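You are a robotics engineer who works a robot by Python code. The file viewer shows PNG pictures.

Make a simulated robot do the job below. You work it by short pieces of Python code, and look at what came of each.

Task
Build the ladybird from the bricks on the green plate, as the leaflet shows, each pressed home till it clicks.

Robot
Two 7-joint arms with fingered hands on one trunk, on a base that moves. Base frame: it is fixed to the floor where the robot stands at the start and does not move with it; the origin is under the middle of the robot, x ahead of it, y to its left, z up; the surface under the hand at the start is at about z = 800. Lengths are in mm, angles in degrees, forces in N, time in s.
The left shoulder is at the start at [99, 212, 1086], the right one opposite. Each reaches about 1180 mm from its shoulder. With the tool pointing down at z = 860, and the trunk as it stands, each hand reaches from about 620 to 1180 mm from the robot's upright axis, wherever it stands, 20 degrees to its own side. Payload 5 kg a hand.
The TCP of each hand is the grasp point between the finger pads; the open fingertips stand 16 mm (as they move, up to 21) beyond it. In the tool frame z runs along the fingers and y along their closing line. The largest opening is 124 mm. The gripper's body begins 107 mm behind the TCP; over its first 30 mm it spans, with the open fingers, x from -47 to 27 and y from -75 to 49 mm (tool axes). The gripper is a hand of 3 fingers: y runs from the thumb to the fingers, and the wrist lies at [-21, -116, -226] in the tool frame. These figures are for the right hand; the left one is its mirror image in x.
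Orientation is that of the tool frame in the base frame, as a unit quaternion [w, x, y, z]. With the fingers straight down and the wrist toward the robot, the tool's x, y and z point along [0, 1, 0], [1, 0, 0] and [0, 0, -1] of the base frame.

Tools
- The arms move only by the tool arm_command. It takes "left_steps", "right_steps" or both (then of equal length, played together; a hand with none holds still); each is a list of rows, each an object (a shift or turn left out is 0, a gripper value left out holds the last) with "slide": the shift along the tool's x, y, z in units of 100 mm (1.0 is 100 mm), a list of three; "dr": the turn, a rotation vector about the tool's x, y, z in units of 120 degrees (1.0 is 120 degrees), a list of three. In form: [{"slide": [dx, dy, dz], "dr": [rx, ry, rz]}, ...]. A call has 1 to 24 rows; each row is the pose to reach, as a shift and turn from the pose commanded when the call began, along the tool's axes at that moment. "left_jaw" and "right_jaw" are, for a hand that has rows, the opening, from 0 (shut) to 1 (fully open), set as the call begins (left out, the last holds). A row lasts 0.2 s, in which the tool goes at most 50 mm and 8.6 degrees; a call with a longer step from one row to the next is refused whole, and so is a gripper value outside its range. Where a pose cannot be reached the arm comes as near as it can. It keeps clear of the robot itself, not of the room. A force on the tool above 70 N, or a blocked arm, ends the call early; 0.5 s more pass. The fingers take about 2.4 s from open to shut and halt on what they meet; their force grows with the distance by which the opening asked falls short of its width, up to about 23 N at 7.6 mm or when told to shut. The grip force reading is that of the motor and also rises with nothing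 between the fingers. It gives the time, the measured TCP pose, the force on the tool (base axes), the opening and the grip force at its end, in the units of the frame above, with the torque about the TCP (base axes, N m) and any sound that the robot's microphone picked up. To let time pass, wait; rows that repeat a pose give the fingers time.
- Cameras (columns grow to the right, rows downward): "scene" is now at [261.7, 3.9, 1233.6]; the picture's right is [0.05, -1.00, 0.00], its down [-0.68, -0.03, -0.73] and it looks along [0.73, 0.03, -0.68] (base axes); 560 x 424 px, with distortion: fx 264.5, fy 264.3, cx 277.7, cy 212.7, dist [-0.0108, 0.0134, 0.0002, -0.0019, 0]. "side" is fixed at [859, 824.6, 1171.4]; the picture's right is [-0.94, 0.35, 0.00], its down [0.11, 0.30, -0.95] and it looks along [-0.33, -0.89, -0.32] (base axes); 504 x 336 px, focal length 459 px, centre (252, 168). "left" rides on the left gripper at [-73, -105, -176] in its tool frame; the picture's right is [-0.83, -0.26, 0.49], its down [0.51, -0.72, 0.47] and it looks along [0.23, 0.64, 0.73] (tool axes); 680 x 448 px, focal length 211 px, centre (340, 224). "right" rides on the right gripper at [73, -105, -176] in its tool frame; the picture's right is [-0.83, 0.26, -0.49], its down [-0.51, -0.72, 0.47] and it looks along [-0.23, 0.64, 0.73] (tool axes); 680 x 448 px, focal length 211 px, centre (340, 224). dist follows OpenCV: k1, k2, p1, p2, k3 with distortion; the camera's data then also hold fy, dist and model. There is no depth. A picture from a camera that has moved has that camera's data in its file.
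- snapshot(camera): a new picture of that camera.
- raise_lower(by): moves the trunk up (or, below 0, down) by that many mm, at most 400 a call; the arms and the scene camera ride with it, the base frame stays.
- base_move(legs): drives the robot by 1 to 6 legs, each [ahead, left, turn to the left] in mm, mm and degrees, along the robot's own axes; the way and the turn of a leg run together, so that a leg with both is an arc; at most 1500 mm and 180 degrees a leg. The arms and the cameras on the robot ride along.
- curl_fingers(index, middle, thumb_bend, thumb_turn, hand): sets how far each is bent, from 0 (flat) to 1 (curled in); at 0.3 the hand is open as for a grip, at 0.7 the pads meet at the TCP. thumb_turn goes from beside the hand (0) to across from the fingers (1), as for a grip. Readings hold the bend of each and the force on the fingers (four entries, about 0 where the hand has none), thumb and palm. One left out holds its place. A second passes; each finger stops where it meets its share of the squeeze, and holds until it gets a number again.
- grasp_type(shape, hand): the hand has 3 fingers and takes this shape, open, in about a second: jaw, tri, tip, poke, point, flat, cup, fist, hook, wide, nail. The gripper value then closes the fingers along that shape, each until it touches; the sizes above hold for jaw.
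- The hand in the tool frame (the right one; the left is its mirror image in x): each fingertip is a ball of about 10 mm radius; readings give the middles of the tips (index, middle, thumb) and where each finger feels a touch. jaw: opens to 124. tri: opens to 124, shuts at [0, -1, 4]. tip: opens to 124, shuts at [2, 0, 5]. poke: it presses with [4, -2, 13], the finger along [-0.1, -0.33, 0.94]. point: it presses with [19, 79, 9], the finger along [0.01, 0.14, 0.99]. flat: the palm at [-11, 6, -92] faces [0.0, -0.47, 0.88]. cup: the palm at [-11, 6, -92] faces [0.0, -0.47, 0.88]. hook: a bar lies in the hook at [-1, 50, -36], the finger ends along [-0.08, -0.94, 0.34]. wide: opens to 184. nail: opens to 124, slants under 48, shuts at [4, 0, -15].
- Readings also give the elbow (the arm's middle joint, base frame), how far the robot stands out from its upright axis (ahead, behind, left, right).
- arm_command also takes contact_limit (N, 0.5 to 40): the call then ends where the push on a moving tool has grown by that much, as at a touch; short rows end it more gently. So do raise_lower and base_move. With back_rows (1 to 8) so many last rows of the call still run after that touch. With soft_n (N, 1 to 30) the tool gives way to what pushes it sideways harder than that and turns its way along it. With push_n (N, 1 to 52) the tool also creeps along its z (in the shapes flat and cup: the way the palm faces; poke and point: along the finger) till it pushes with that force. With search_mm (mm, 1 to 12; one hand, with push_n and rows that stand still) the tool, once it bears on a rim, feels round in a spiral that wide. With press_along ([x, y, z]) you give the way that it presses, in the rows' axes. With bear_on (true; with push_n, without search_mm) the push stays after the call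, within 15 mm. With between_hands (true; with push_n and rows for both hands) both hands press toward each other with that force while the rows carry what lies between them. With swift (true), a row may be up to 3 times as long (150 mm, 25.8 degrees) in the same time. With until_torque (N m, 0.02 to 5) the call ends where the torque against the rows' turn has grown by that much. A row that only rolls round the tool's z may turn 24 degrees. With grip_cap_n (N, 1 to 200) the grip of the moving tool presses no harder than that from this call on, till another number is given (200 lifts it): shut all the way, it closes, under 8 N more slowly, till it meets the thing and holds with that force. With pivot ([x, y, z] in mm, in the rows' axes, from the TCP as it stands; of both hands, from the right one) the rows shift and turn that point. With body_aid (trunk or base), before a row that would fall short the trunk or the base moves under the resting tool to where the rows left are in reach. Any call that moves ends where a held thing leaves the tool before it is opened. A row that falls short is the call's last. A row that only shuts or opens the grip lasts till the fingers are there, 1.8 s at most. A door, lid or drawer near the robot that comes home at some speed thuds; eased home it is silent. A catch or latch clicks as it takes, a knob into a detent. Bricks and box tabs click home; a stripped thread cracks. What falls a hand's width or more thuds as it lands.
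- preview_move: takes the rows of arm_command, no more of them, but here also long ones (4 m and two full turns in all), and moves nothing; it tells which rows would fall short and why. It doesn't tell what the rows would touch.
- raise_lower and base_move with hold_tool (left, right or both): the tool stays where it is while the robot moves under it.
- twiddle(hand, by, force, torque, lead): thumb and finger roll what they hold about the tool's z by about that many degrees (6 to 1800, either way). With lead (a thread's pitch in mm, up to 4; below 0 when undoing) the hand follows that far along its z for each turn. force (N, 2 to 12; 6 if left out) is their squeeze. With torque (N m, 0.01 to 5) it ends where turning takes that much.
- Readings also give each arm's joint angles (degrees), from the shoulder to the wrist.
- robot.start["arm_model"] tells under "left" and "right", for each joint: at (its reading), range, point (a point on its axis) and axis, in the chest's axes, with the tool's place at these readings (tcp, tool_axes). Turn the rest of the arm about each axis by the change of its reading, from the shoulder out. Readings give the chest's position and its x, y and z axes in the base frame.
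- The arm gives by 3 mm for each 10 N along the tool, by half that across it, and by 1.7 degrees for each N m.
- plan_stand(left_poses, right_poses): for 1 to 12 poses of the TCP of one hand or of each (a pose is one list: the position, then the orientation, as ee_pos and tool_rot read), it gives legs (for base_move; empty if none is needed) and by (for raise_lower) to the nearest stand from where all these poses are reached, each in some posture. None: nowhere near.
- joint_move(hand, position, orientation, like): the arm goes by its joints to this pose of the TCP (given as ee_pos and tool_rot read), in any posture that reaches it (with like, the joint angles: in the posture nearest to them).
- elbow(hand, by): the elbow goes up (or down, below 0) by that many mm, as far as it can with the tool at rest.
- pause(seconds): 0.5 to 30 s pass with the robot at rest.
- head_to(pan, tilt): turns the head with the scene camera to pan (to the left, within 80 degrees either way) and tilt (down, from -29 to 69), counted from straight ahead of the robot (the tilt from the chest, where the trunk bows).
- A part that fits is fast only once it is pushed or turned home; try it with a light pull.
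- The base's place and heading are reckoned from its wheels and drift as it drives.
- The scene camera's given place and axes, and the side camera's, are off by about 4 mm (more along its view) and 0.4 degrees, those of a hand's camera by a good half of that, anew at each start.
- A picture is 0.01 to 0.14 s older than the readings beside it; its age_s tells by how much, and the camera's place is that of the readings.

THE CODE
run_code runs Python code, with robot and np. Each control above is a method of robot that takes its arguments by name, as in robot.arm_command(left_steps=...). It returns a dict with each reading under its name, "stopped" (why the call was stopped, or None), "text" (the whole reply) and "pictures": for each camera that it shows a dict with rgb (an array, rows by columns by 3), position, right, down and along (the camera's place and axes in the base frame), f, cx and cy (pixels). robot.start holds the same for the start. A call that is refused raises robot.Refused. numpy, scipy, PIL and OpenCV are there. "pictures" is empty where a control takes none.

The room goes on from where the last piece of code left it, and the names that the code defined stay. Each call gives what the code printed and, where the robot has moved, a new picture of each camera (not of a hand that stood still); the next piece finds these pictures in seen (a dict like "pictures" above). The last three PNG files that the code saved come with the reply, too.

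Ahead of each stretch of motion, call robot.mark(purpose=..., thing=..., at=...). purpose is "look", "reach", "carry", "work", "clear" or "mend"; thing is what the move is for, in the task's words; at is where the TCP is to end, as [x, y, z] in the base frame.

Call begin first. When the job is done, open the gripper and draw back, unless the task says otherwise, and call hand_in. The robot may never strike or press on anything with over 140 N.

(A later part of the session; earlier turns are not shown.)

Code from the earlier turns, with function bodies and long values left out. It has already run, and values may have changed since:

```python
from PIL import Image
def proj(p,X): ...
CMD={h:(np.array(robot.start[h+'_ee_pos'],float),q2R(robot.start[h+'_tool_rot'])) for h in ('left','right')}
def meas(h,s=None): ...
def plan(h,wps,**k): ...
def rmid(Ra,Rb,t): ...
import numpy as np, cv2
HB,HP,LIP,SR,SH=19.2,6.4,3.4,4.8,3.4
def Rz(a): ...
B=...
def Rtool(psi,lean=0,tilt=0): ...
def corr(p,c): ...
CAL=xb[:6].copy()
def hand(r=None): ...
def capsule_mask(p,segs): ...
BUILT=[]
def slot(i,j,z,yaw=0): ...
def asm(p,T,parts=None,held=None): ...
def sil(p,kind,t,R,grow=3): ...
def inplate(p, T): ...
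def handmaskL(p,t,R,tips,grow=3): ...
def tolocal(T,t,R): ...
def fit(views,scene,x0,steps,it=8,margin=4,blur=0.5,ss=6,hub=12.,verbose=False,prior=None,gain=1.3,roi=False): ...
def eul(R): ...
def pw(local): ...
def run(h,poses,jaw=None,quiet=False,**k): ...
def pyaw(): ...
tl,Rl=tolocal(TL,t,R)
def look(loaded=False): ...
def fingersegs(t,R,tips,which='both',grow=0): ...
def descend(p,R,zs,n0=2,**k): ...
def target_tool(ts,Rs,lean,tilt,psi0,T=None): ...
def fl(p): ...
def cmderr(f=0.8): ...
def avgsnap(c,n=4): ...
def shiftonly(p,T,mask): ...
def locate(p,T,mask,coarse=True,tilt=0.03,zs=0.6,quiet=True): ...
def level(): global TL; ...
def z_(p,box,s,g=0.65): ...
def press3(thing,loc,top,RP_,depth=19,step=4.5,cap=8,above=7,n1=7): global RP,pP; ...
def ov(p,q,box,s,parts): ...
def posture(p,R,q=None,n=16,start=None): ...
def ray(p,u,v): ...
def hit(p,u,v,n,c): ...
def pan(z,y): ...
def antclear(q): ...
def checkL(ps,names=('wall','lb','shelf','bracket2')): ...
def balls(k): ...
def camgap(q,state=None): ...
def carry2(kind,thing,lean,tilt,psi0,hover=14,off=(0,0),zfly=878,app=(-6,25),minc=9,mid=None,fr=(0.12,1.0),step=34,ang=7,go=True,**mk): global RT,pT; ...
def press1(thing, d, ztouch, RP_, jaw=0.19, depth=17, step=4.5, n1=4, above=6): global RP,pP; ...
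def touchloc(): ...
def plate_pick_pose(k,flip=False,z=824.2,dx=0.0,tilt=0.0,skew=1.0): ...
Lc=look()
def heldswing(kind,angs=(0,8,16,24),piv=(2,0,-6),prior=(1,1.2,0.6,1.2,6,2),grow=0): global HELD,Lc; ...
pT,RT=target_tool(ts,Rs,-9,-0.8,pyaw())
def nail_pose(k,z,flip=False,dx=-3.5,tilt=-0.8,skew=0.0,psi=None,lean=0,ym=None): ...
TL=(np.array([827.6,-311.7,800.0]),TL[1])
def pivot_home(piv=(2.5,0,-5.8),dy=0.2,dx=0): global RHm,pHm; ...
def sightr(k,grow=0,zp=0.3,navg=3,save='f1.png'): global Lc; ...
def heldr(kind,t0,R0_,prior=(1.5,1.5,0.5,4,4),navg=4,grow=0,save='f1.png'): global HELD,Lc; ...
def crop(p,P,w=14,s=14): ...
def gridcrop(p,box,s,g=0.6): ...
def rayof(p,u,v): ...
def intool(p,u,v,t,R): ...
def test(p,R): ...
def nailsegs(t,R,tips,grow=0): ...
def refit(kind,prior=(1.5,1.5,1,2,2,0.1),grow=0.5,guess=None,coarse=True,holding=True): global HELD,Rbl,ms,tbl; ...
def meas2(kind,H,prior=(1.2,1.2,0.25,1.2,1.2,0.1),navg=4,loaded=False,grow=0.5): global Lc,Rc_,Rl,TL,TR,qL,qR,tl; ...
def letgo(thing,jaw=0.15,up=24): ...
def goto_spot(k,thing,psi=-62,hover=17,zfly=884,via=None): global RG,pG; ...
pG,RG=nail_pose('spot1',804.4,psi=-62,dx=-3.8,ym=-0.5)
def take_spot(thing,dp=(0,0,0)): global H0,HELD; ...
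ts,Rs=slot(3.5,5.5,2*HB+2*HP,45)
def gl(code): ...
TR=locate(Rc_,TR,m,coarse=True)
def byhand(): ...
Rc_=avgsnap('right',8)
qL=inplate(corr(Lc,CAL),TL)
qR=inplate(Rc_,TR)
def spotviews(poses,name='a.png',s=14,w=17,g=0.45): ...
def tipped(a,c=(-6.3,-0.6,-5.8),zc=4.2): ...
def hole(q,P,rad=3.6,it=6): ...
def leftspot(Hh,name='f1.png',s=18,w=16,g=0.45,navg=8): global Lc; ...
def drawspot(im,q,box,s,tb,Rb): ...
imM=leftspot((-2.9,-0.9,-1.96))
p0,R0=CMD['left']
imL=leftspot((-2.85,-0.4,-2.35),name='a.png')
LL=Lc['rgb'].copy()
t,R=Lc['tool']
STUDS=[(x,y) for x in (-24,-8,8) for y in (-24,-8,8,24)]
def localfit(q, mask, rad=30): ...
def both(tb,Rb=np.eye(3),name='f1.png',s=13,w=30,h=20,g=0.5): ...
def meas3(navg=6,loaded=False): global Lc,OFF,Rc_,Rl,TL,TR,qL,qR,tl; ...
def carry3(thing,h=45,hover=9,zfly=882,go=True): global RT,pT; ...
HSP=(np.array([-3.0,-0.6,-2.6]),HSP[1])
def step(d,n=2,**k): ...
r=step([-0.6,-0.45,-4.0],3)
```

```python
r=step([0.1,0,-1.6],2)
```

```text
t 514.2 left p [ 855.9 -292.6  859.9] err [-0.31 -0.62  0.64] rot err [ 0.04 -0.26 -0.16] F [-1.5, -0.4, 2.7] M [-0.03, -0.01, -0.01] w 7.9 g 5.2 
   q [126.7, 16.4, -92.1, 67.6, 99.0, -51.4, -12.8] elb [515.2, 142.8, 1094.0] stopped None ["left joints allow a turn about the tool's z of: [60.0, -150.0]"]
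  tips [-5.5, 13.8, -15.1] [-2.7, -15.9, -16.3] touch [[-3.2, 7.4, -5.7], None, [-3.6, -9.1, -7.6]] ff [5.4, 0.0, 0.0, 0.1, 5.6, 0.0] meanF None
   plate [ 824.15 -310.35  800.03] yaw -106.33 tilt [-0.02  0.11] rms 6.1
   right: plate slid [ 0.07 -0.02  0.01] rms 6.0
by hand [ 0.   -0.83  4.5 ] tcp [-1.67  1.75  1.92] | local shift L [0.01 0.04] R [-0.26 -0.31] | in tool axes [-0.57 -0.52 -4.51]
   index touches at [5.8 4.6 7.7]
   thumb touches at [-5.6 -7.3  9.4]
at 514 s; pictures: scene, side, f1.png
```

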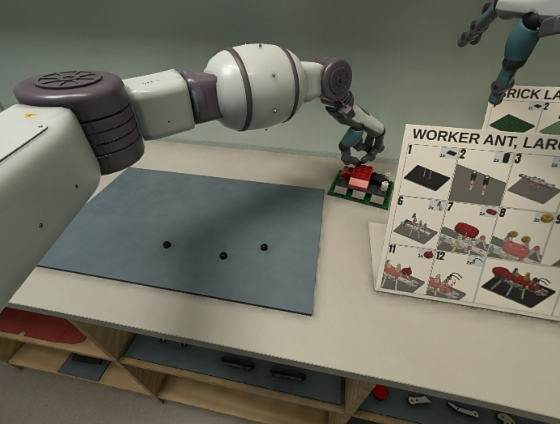

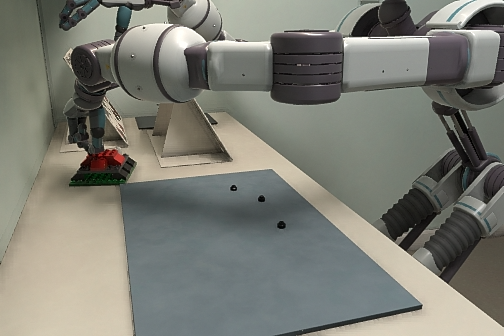

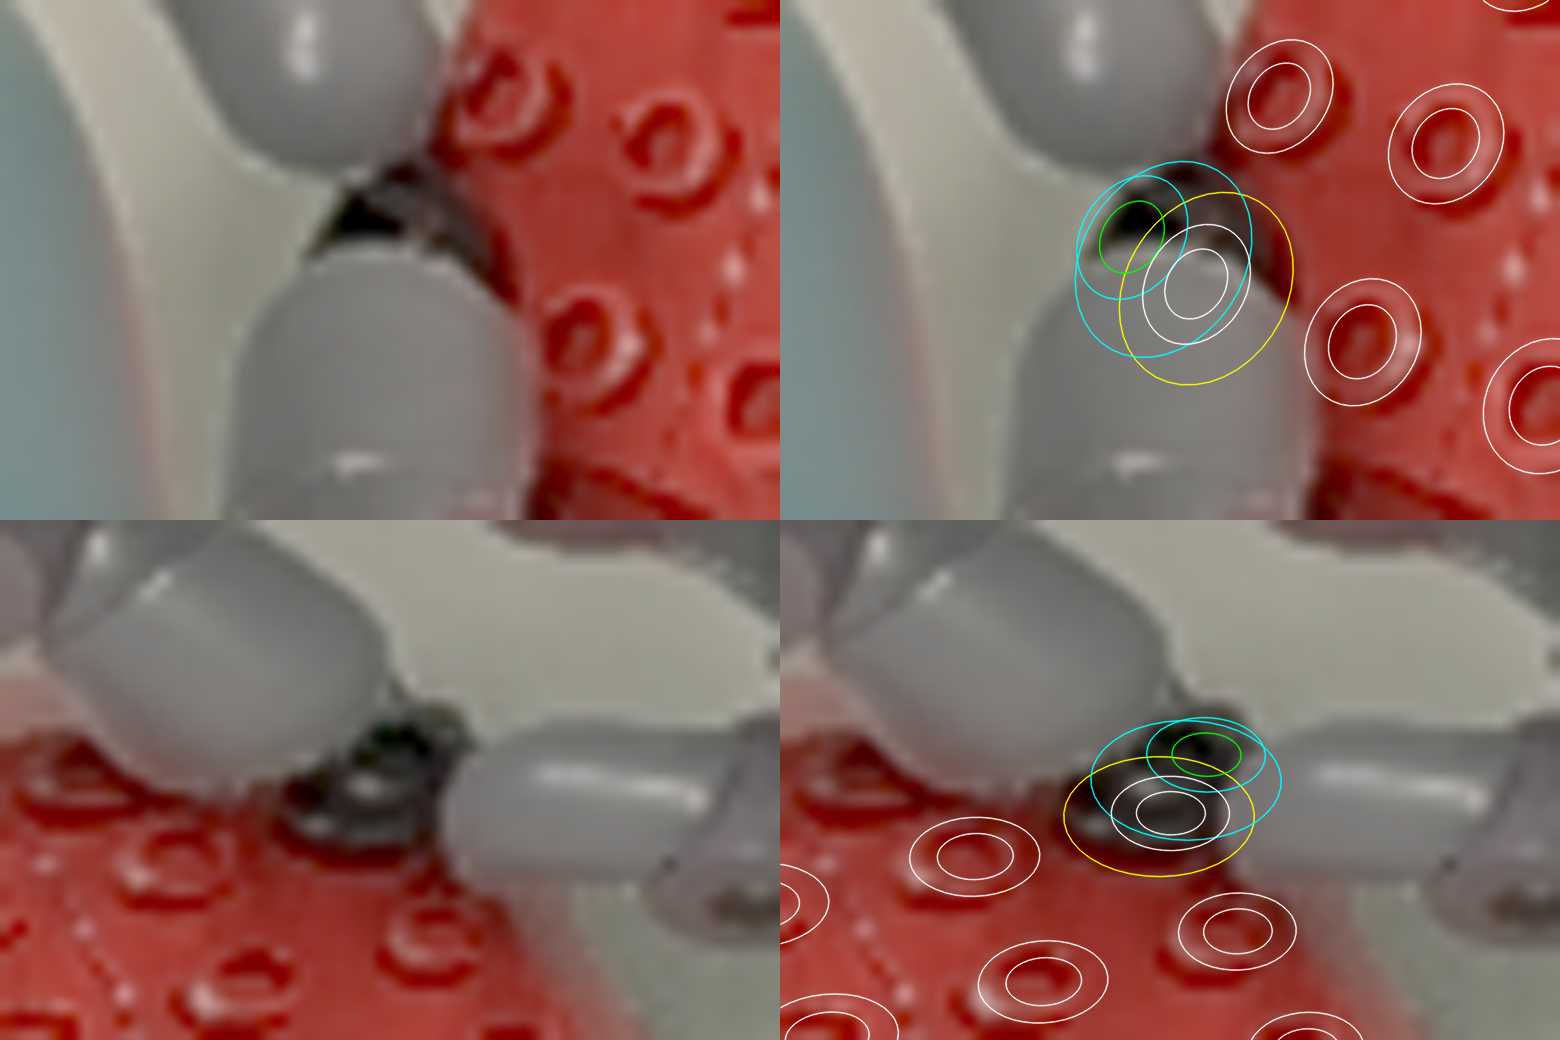

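```python
r=step([0,1.0,0.3],3)
```

```text
t 515.0 left p [ 857.2 -292.8  858.4] err [ 0.03 -0.54 -1.16] rot err [ 0.12 -0.12 -0.16] F [-1.1, -0.5, 2.7] M [-0.01, -0.01, 0.02] w 7.9 g 4.5 
   q [126.6, 16.3, -92.0, 67.4, 99.0, -51.5, -13.0] elb [515.2, 142.8, 1094.0] stopped None ["left joints allow a turn about the tool's z of: [60.0, -150.0]"]
  tips [-6.2, 12.4, -14.8] [-2.7, -15.9, -16.3] touch [[-2.7, 6.9, -6.1], None, [-3.4, -9.4, -6.0]] ff [4.7, 0.0, 0.0, 0.0, 5.4, 0.0] meanF None
   plate [ 824.5  -310.42  799.43] yaw -106.37 tilt [0.01 0.09] rms 6.2
   right: plate slid [ 0.04 -0.01 -0.01] rms 6.1
by hand [-0.37 -0.08  4.3 ] tcp [-2.05  2.5   1.72] | local shift L [-0.03  0.1 ] R [-0.25 -0.29] | in tool axes [ 0.22 -0.27 -4.31]
   index touches at [4.7 5.4 7.9]
   thumb touches at [-6.4 -6.6  7.6]
at 515 s; pictures: scene, side, f1.png
```

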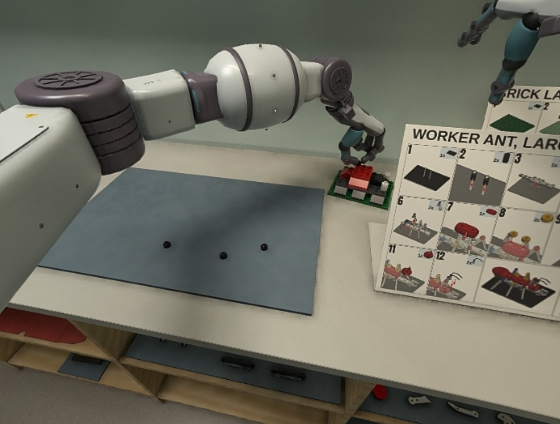

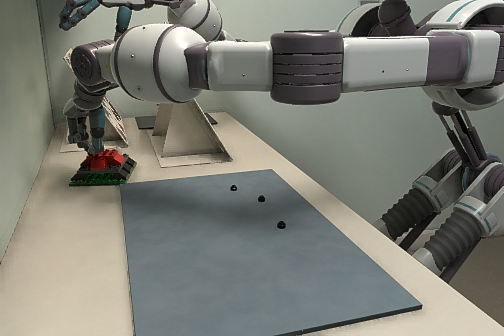

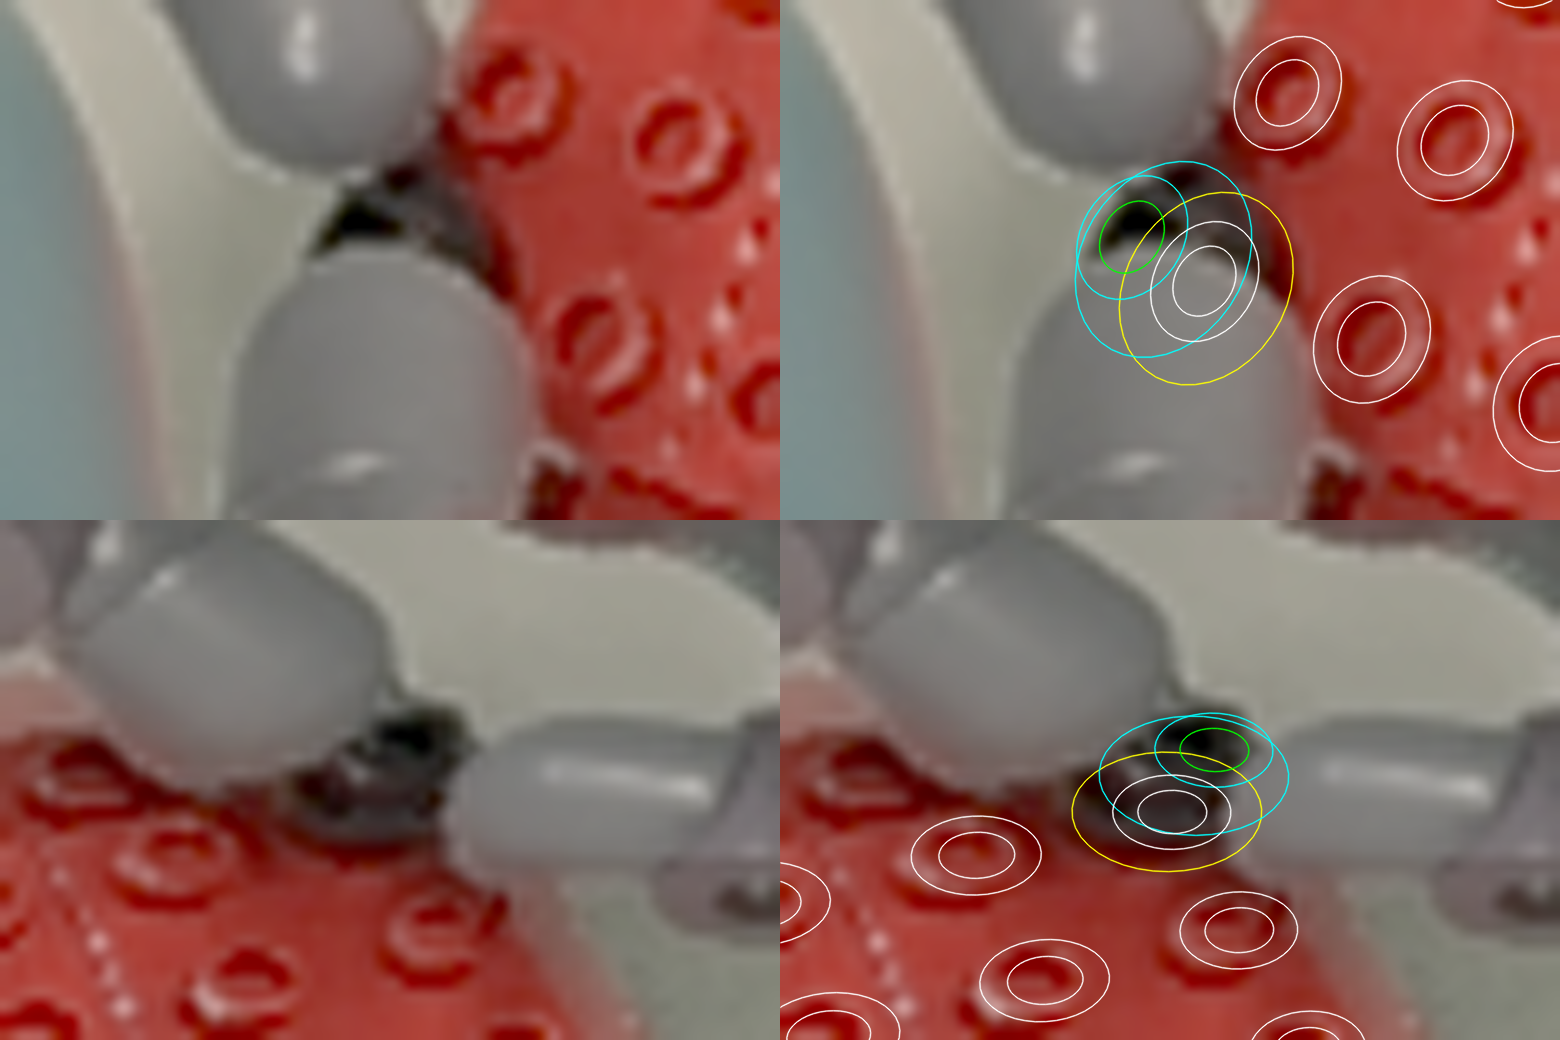

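```python
r=step([0.65,0.55,-0.1],3)
```

```text
t 515.7 left p [ 857.2 -293.3  858.3] err [-0.32 -0.26 -1.16] rot err [ 0.12 -0.12 -0.16] F [-0.3, 1.4, 2.5] M [-0.02, 0.01, 0.01] w 7.9 g 4.9 
   q [126.6, 16.3, -92.0, 67.4, 99.0, -51.5, -12.9] elb [515.2, 141.4, 1092.9] stopped None ["left joints allow a turn about the tool's z of: [60.0, -150.0]"]
  tips [-6.2, 12.4, -14.8] [-2.7, -15.9, -16.3] touch [[-3.3, 6.2, -5.7], None, [-2.9, -8.9, -5.9]] ff [4.4, 0.0, 0.0, 0.0, 5.5, 0.1] meanF None
   plate [ 824.24 -310.35  799.5 ] yaw -106.38 tilt [0.03 0.08] rms 6.1
   right: plate slid [ 0.03 -0.06 -0.  ] rms 6.1
by hand [0.13 0.07 4.29] tcp [-1.55  2.65  1.71] | local shift L [-0.01  0.01] R [-0.18 -0.43] | in tool axes [-0.02  0.2  -4.28]
   index touches at [5.1 4.6 7.5]
   thumb touches at [-5.8 -5.7  7.5]
at 516 s; pictures: scene, side, f1.png
```

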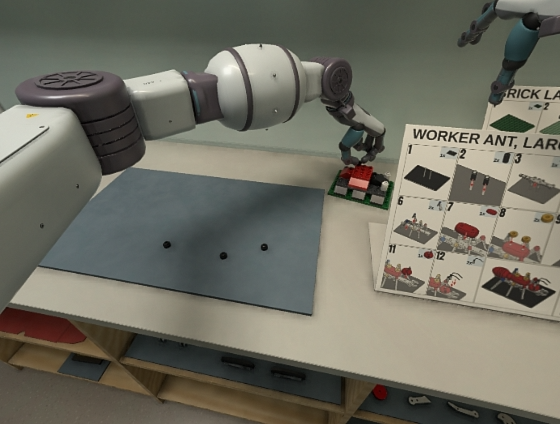

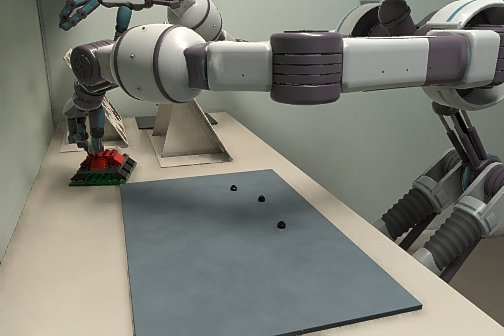

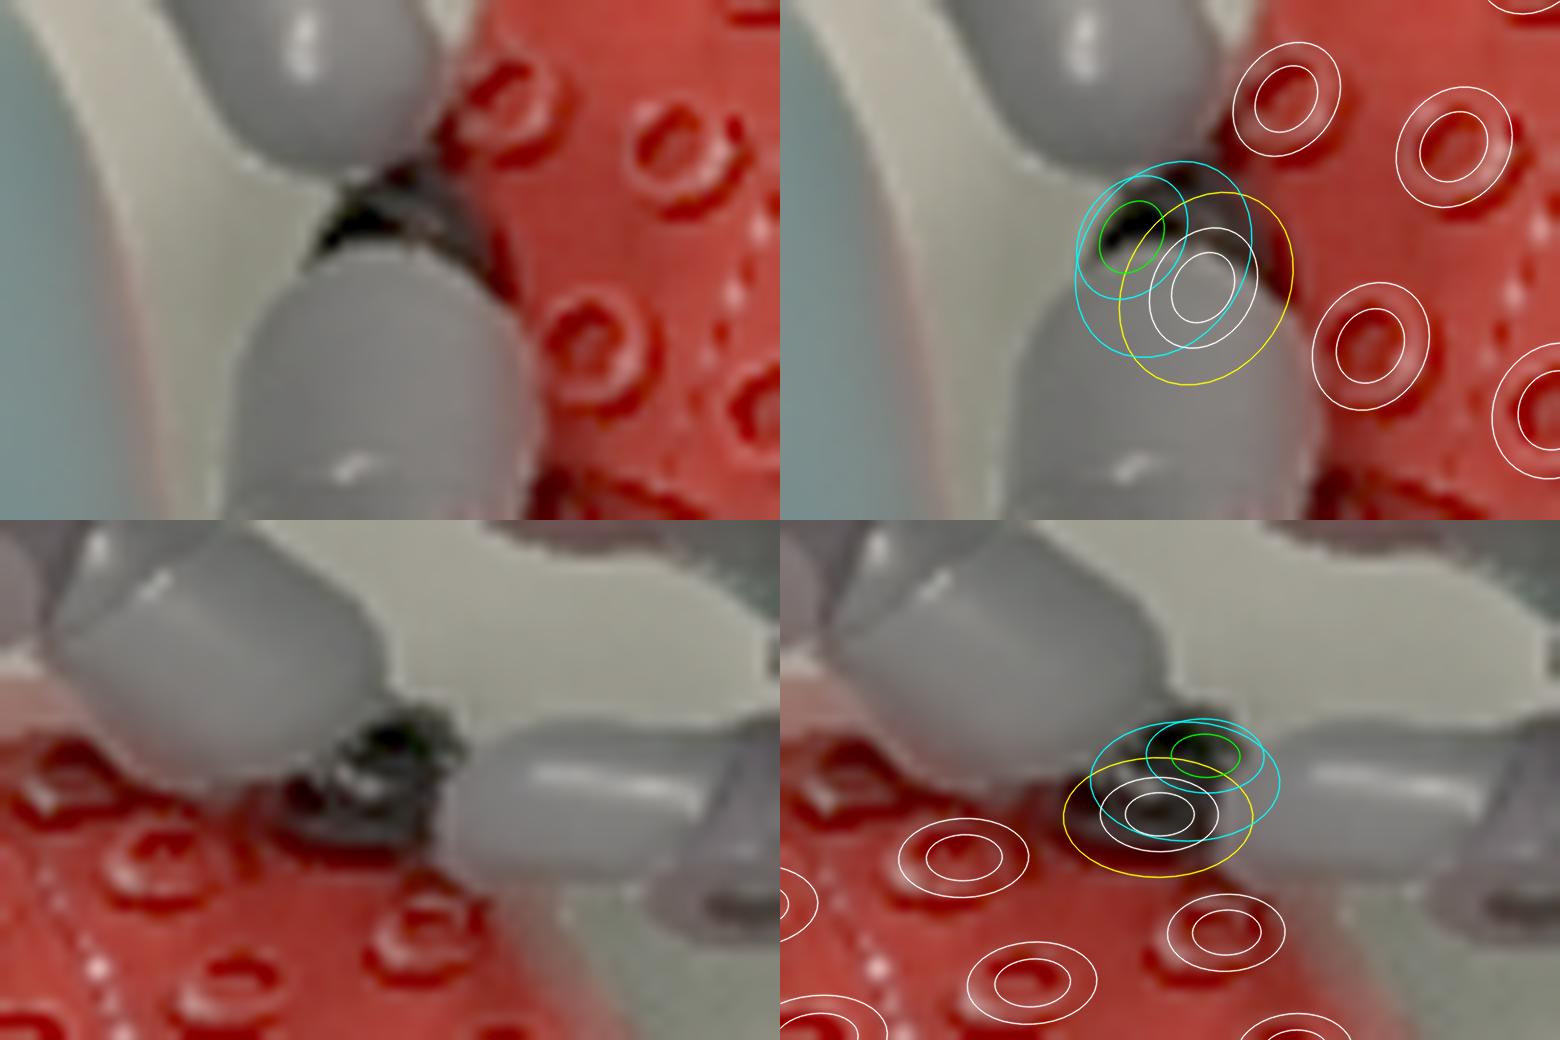

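```python
p0,R0=CMD['left']
robot.mark(purpose='work',thing='black round spot (first)',at=fl(meas('left')[0]-[0,0,3.5]))
r=run('left',[(p0-[0,0,z],R0) for z in (0.5,1.5,3,4.5)],grip_cap_n=12); hand(r); meas3(loaded=True)
```

```text
t 516.8 left p [ 858.  -294.4  855.8] err [ 0.48 -1.36  0.84] rot err [ 0.09 -0.01 -0.16] F [-1.1, 1.4, 4.1] M [-0.02, 0.01, -0.02] w 8.0 g 12.2 
   q [126.3, 16.0, -91.9, 66.9, 98.9, -51.4, -13.2] elb [516.2, 140.0, 1090.7] stopped None ["left joints allow a turn about the tool's z of: [60.0, -150.0]"]
  tips [-6.2, 12.4, -14.8] [-2.7, -15.9, -16.3] touch [[-2.7, 7.3, -6.4], None, [-2.8, -9.0, -5.7]] ff [11.4, 0.0, 0.0, 0.0, 12.1, 0.1] meanF None
   plate [ 824.15 -311.22  800.03] yaw -106.25 tilt [0.03 0.1 ] rms 6.1
   right: plate slid [0.29 0.3  0.11] rms 6.1
by hand [0.07 1.37 0.74] tcp [-1.6   3.95 -1.84] | local shift L [-0.01  0.06] R [-0.15 -0.27] | in tool axes [ 0.93  1.02 -0.73]
   index touches at [5.4 7.1 4.6]
   thumb touches at [-6.1 -4.4  3.7]
at 517 s; pictures: scene, left, side, f1.png
```

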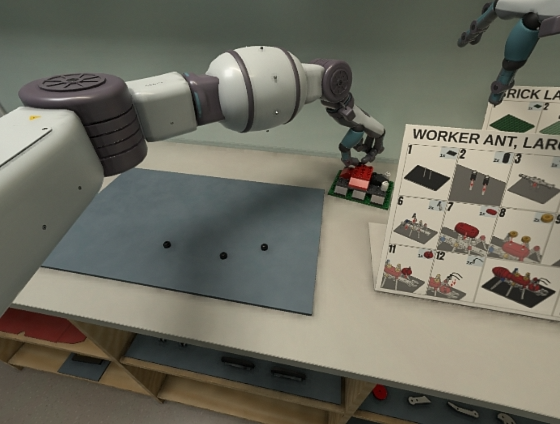

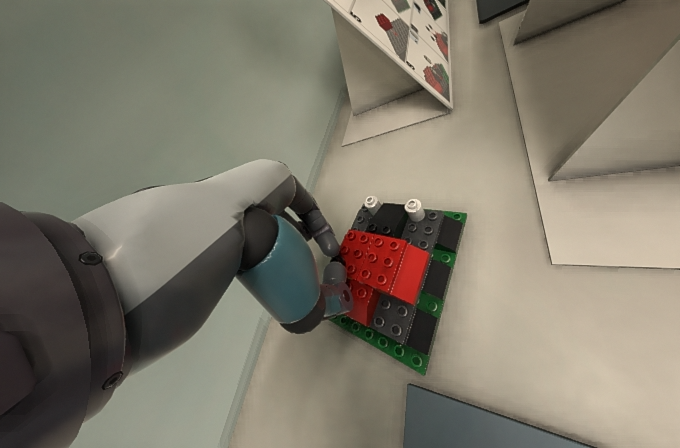

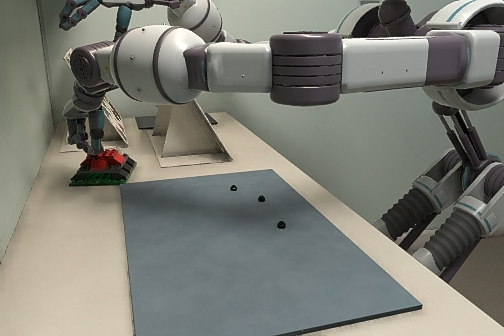

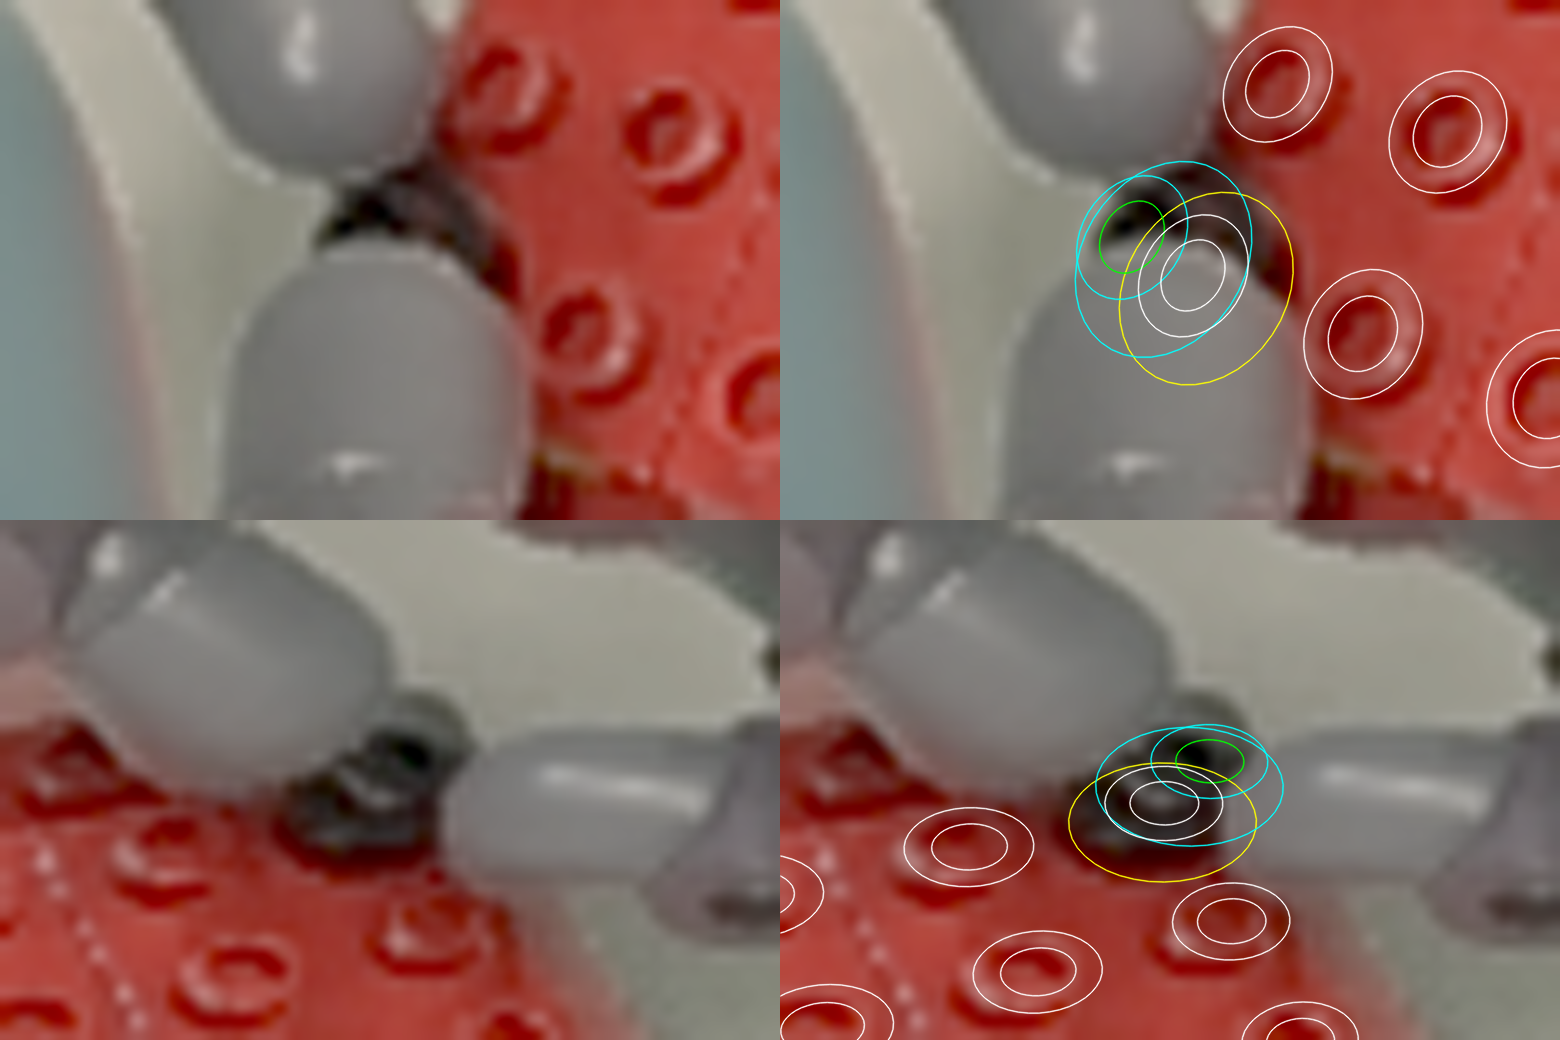

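```python
p0,R0=CMD['left']
r=run('left',[(p0-[0,0,z],R0) for z in (1.5,3.2,5,6)]); hand(r); meas3(loaded=True)
```

```text
t 517.8 left p [ 858.2 -294.6  855.3] err [ 0.68 -1.56  6.34] rot err [ 0.01 -0.15 -0.05] F [4.2, 0.6, 11.7] M [-0.03, 0.06, 0.04] w 9.4 g 12.0 
   q [126.1, 16.2, -91.8, 67.1, 98.7, -51.2, -13.1] elb [512.8, 143.0, 1091.7] stopped None ["left joints allow a turn about the tool's z of: [60.0, -150.0]", 'heard: click']
  tips [-5.6, 14.8, -15.2] [-3.2, -15.7, -16.7] touch [[-4.5, 7.6, -7.0], None, [-3.8, -8.2, -6.8]] ff [17.1, 0.1, 0.0, 0.0, 14.1, 0.0] meanF None
   plate [ 824.37 -311.59  800.19] yaw -106.28 tilt [0.04 0.08] rms 6.0
   right: plate slid [-0.35  0.63 -0.1 ] rms 6.0
by hand [-0.06  1.25 -0.27] tcp [-1.72  3.84 -2.85] | local shift L [0. 0.] R [-0.41  0.  ] | in tool axes [0.92 0.84 0.29]
   index touches at [6.8 5.9 4.3]
   thumb touches at [-4.9 -4.7  3.8]
at 518 s; pictures: scene, side, f1.png
```

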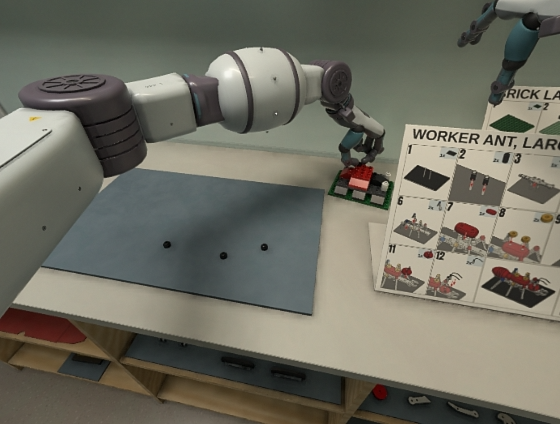

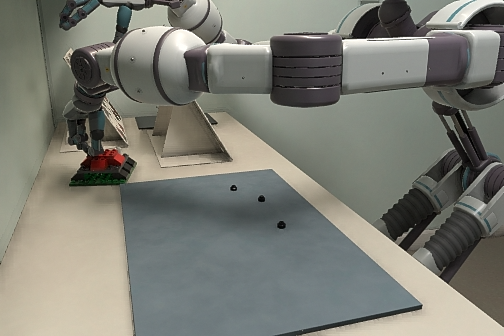

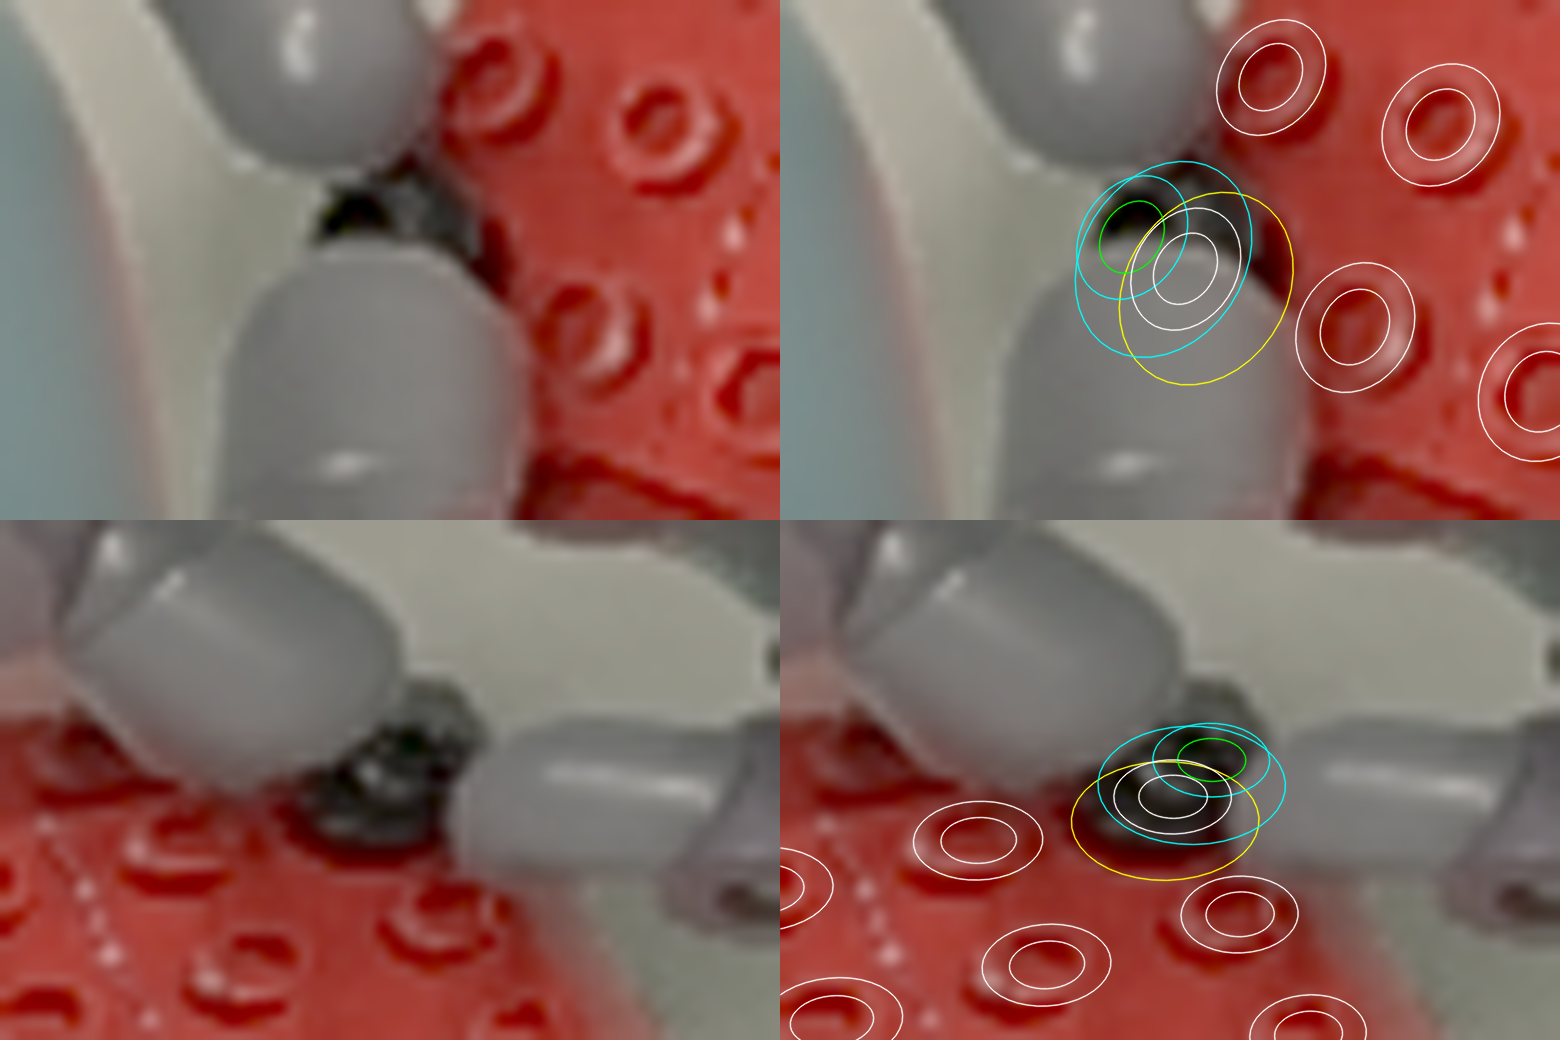

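```python
BUILT.append(('spot',ts.copy(),Rs.copy()))
r=letgo('black round spot (first)',jaw=0.12,up=20)
def goto_spot(k,thing,psi=-62,hover=16,zfly=884,via=None):
    global pG,RG
    pG,RG=nail_pose(k,805.0,psi=psi,dx=-3.2,ym=-0.3)
    p0,R0=CMD['left']; zf=max(zfly,p0[2]); v=np.array(via if via is not None else p0[:2]+0.3*(pG-p0)[:2]); d=pG[:2]-v; L=np.linalg.norm(d); d0=v-p0[:2]
    ps=plan('left',[(np.r_[p0[:2]+0.25*d0,zf],rmid(R0,RG,0.2),20),(np.r_[v,zf-4],rmid(R0,RG,0.8),50),(np.r_[pG[:2]-35/L*d,pG[2]+hover+20],RG,30),(pG+[0,0,hover],RG)],soft=True,step=38,ang=7)
    c=checkL(ps)
    if c<15 or len(ps)>24: print('NOT RUN'); return
    robot.mark(purpose='reach',thing=thing,at=fl(pG))
    r=run('left',ps,jaw=0.24); hand(r); sightr(k); return r
if not r['stopped']: r=goto_spot('spot2','black round spot (second)',via=(790,-205))
```

```text
t 518.4 left p [ 857.6 -295.8  854.1] err [ 0.08 -2.76 -2.2 ] rot err [ 0.2   0.02 -0.16] F [1.0, 0.9, 0.4] M [0.0, -0.03, 0.02] w 8.9 g 11.8 
   q [126.2, 16.2, -91.7, 67.2, 98.6, -51.5, -13.0] elb [512.8, 143.0, 1091.7] stopped None ["left joints allow a turn about the tool's z of: [60.0, -150.0]"]
t 520.3 left p [ 856.4 -293.7  876.2] err [-1.12 -0.66 -0.1 ] rot err [ 0.23 -0.09 -0.16] F [0.2, -0.1, 0.4] M [0.0, 0.03, -0.01] w 15.0 g 0.1 
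   q [128.0, 16.4, -91.9, 67.7, 99.6, -52.3, -12.5] elb [515.2, 144.4, 1101.2] stopped None ["left joints allow a turn about the tool's z of: [60.0, -150.0]"]
  tips [-5.2, 17.2, -15.4] [-2.8, -18.0, -17.1] touch None ff [0.1, 0.0, 0.0, 0.0, 0.0, 0.1] meanF None
13 rows {'lb': (201, 5), 'wall': (86, 2), 'shelf': (186, 14), 'bracket2': (162, 15), 'ant': (80, 9)} right arm 169 elbow z 1096 q [129.  57. -99. 125.  82. -46.   8.] q6max 52 ikerr 0.1
t 523.4 left p [570.  -81.6 818.5] err [ 1.3  -1.61 -2.5 ] rot err [ 0.12 -0.12  0.13] F [-0.2, -0.3, 0.2] M [0.05, 0.01, -0.01] w 30.4 g 0.1 
   q [128.2, 57.2, -98.8, 125.2, 81.2, -46.1, 9.0] elb [337.1, 425.1, 1093.1] stopped None ["left joints allow a turn about the tool's z of: [190.0, -140.0]"]
  tips [-4.1, 24.8, -16.0] [-3.0, -25.1, -17.5] touch None ff [0.0, 0.0, 0.0, 0.1, 0.0, 0.0] meanF None
spot2 [567.19 -81.05 806.8 ] +- [0.24 0.24 0.28] was [565.7 -81.2] rms 5.2 tool-cmd [ 0.92 -1.4  -1.83] in tool [-2.03 -1.62 12.34]
at 523 s; pictures: scene, left, side, f1.png
```

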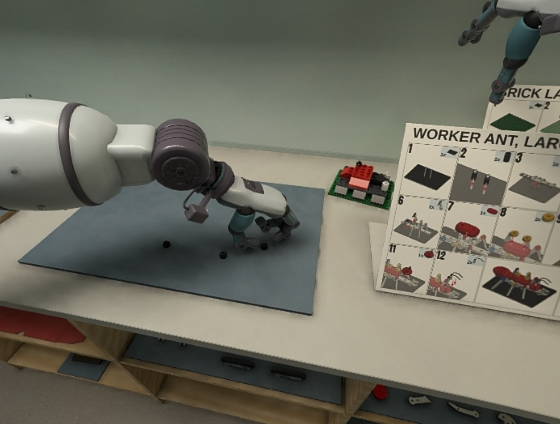

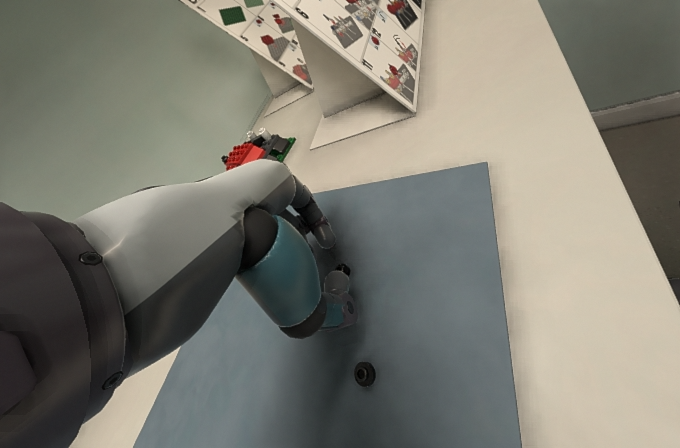

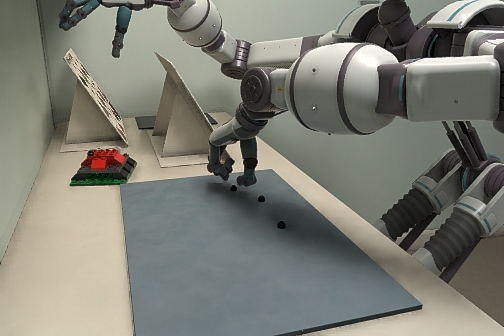

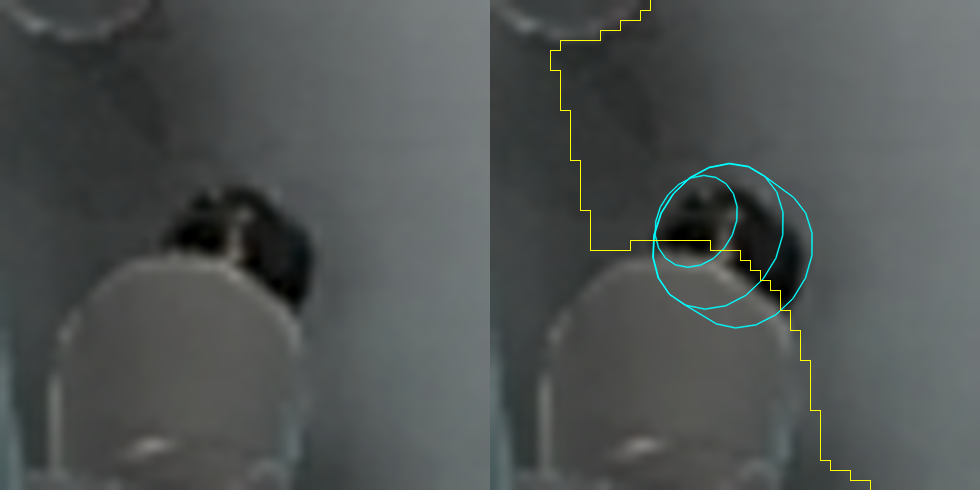

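```python
t,R=Lc['tool']; B['spot2'][1:3]=[float(v) for v in (t+R@np.array([-1.0,-3.3,12.2]))[:2]]
sightr('spot2',navg=6,save='a.png')
```

```text
spot2 [568.1  -78.7  807.09] +- [0.23 0.19 0.29] was [567.3 -79.1] rms 4.5 tool-cmd [ 0.92 -1.4  -1.83] in tool [-0.11 -3.26 12.03]
at 523 s; pictures: a.png
```

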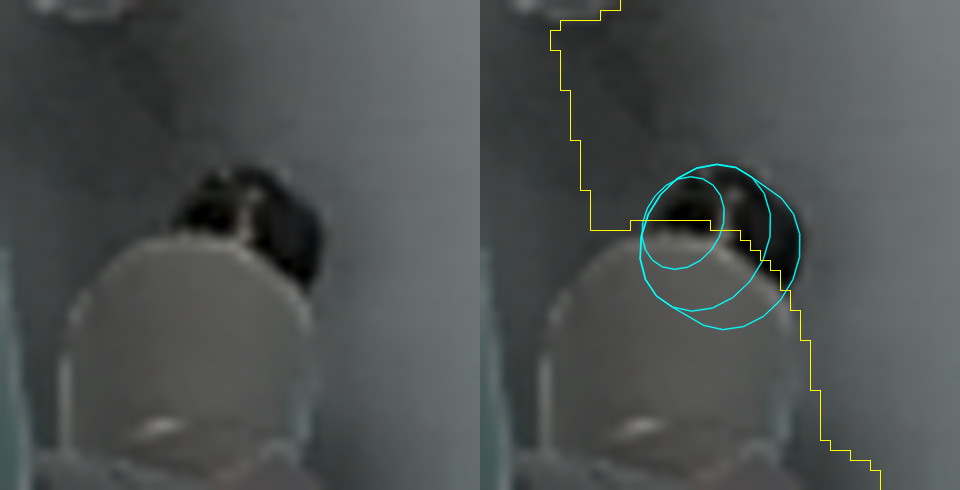

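```python
pG,RG=nail_pose('spot2',805.0,psi=-62,dx=-2.9,ym=0.0)
r=descend(pG-cmderr(0.4),RG,[11,6.5,3,0.8,0],jaw=0.15); sightr('spot2',navg=6)
```

```text
t 524.8 left p [570.1 -77.5 804.6] err [-0.22 -0.66 -1.13] rot err [ 0.09 -0.01  0.13] F [0.0, -0.6, 0.0] M [-0.03, 0.0, -0.01] w 19.0 g 0.1 
   q [126.8, 57.6, -99.1, 124.8, 80.3, -45.3, 8.3] elb [333.6, 429.6, 1086.7] stopped None ["left joints allow a turn about the tool's z of: [190.0, -140.0]"]
  tips [-5.6, 18.8, -14.3] [-3.3, -20.1, -16.0] touch None ff [0.0, 0.1, 0.0, 0.1, 0.0, 0.1] meanF None
  above target [-0.22 -0.66 -1.13]
spot2 [569.41 -80.62 806.9 ] +- [0.24 0.21 0.29] was [568.1 -78.7] rms 6.1 tool-cmd [-0.08 -0.59 -1.35] in tool [-2.24  2.45 -2.48]
at 525 s; pictures: scene, left, side, f1.png
```

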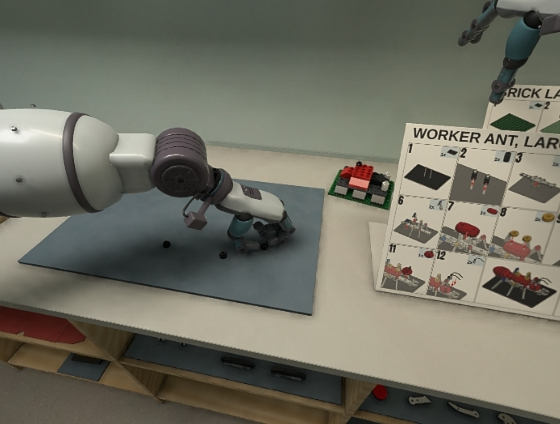

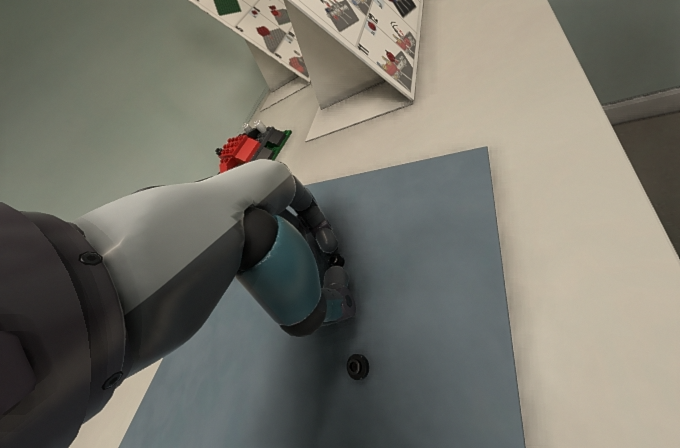

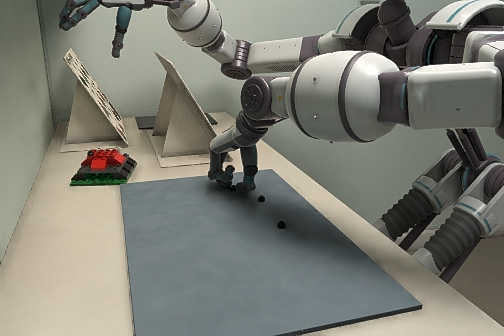

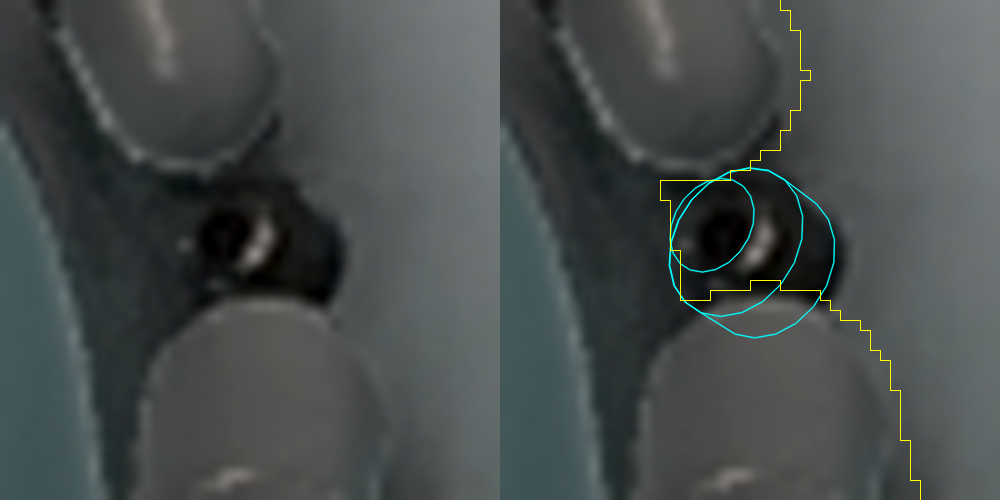

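```python
imO=leftspot((-2.9,0.8,-2.4),name='a.png')
def take_spot(thing,dp=(0,0,0)):
    global imM,imL
    p0,R0=CMD['left']; p1=p0+R0@np.array(dp,float)
    r=run('left',[(p1,R0)]*(3 if np.any(dp) else 1),jaw=0.0,grip_cap_n=4); hand(r); imM=leftspot((-3,-0.6,-2.4),name='b.png')
    tc=r.get('left_touch')
    if not tc or tc[0] is None or tc[2] is None or not 6<r['left_grip_width']<13: print('CHECK'); return r
    robot.mark(purpose='carry',thing=thing,at=fl(pw(ts)+[0,0,1]))
    r=run('left',[(p1+[0,0,z],R0) for z in (0.8,1.8,3,5,9,15)],grip_cap_n=5); hand(r); imL=leftspot((-3,-0.6,-2.4),name='b.png')
    Image.fromarray(np.hstack([imM,imL,z_({'rgb':LL},(322,246,354,278),18,0.45)])).save('f1.png'); return r
ts,Rs=slot(5.5,5.5,2*HB+2*HP,45)
r=take_spot('black round spot (second)',dp=(0.3,1.0,-0.2))
```

```text
hole px [331.81 259.2 ] in tool at z -13.200000000000001 : [ -2.63   1.56 -13.2 ]
t 525.9 left p [570.3 -78.4 804.6] err [-0.76 -0.82 -1.35] rot err [ 0.01 -0.15  0.02] F [-0.9, 0.4, 1.2] M [0.03, -0.04, -0.03] w 11.0 g 3.9 
   q [126.9, 57.4, -99.1, 124.8, 80.2, -45.4, 8.4] elb [335.6, 426.6, 1087.9] stopped None ["left joints allow a turn about the tool's z of: [190.0, -140.0]"]
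  tips [-5.8, 13.4, -15.3] [-3.1, -16.3, -16.7] touch [[-4.2, 7.1, -9.7], None, [-3.0, -9.2, -9.5]] ff [2.1, 0.0, 0.0, 0.1, 2.4, 0.0] meanF [0.12, -0.23, 0.87]
hole px [332.27 258.75] in tool at z -13.200000000000001 : [ -3.23   1.75 -13.2 ]
t 527.5 left p [570.5 -77.6 818.8] err [-0.56 -0.02 -2.15] rot err [ 0.01 -0.15  0.02] F [-0.5, -0.7, 0.3] M [-0.04, -0.01, 0.02] w 8.4 g 5.3 
   q [129.3, 57.5, -99.5, 125.1, 82.2, -45.9, 8.3] elb [334.9, 430.0, 1097.3] stopped None ["left joints allow a turn about the tool's z of: [190.0, -140.0]"]
  tips [-6.4, 13.4, -14.3] [-3.1, -16.3, -16.7] touch [[-4.2, 6.6, -6.7], None, [-3.3, -8.7, -7.0]] ff [3.5, 0.0, 0.0, 0.0, 3.4, 0.0] meanF None
hole px [333.41 258.63] in tool at z -13.200000000000001 : [ -4.4    1.22 -13.2 ]
at 528 s; pictures: scene, left, side, a.png, b.png, f1.png
```

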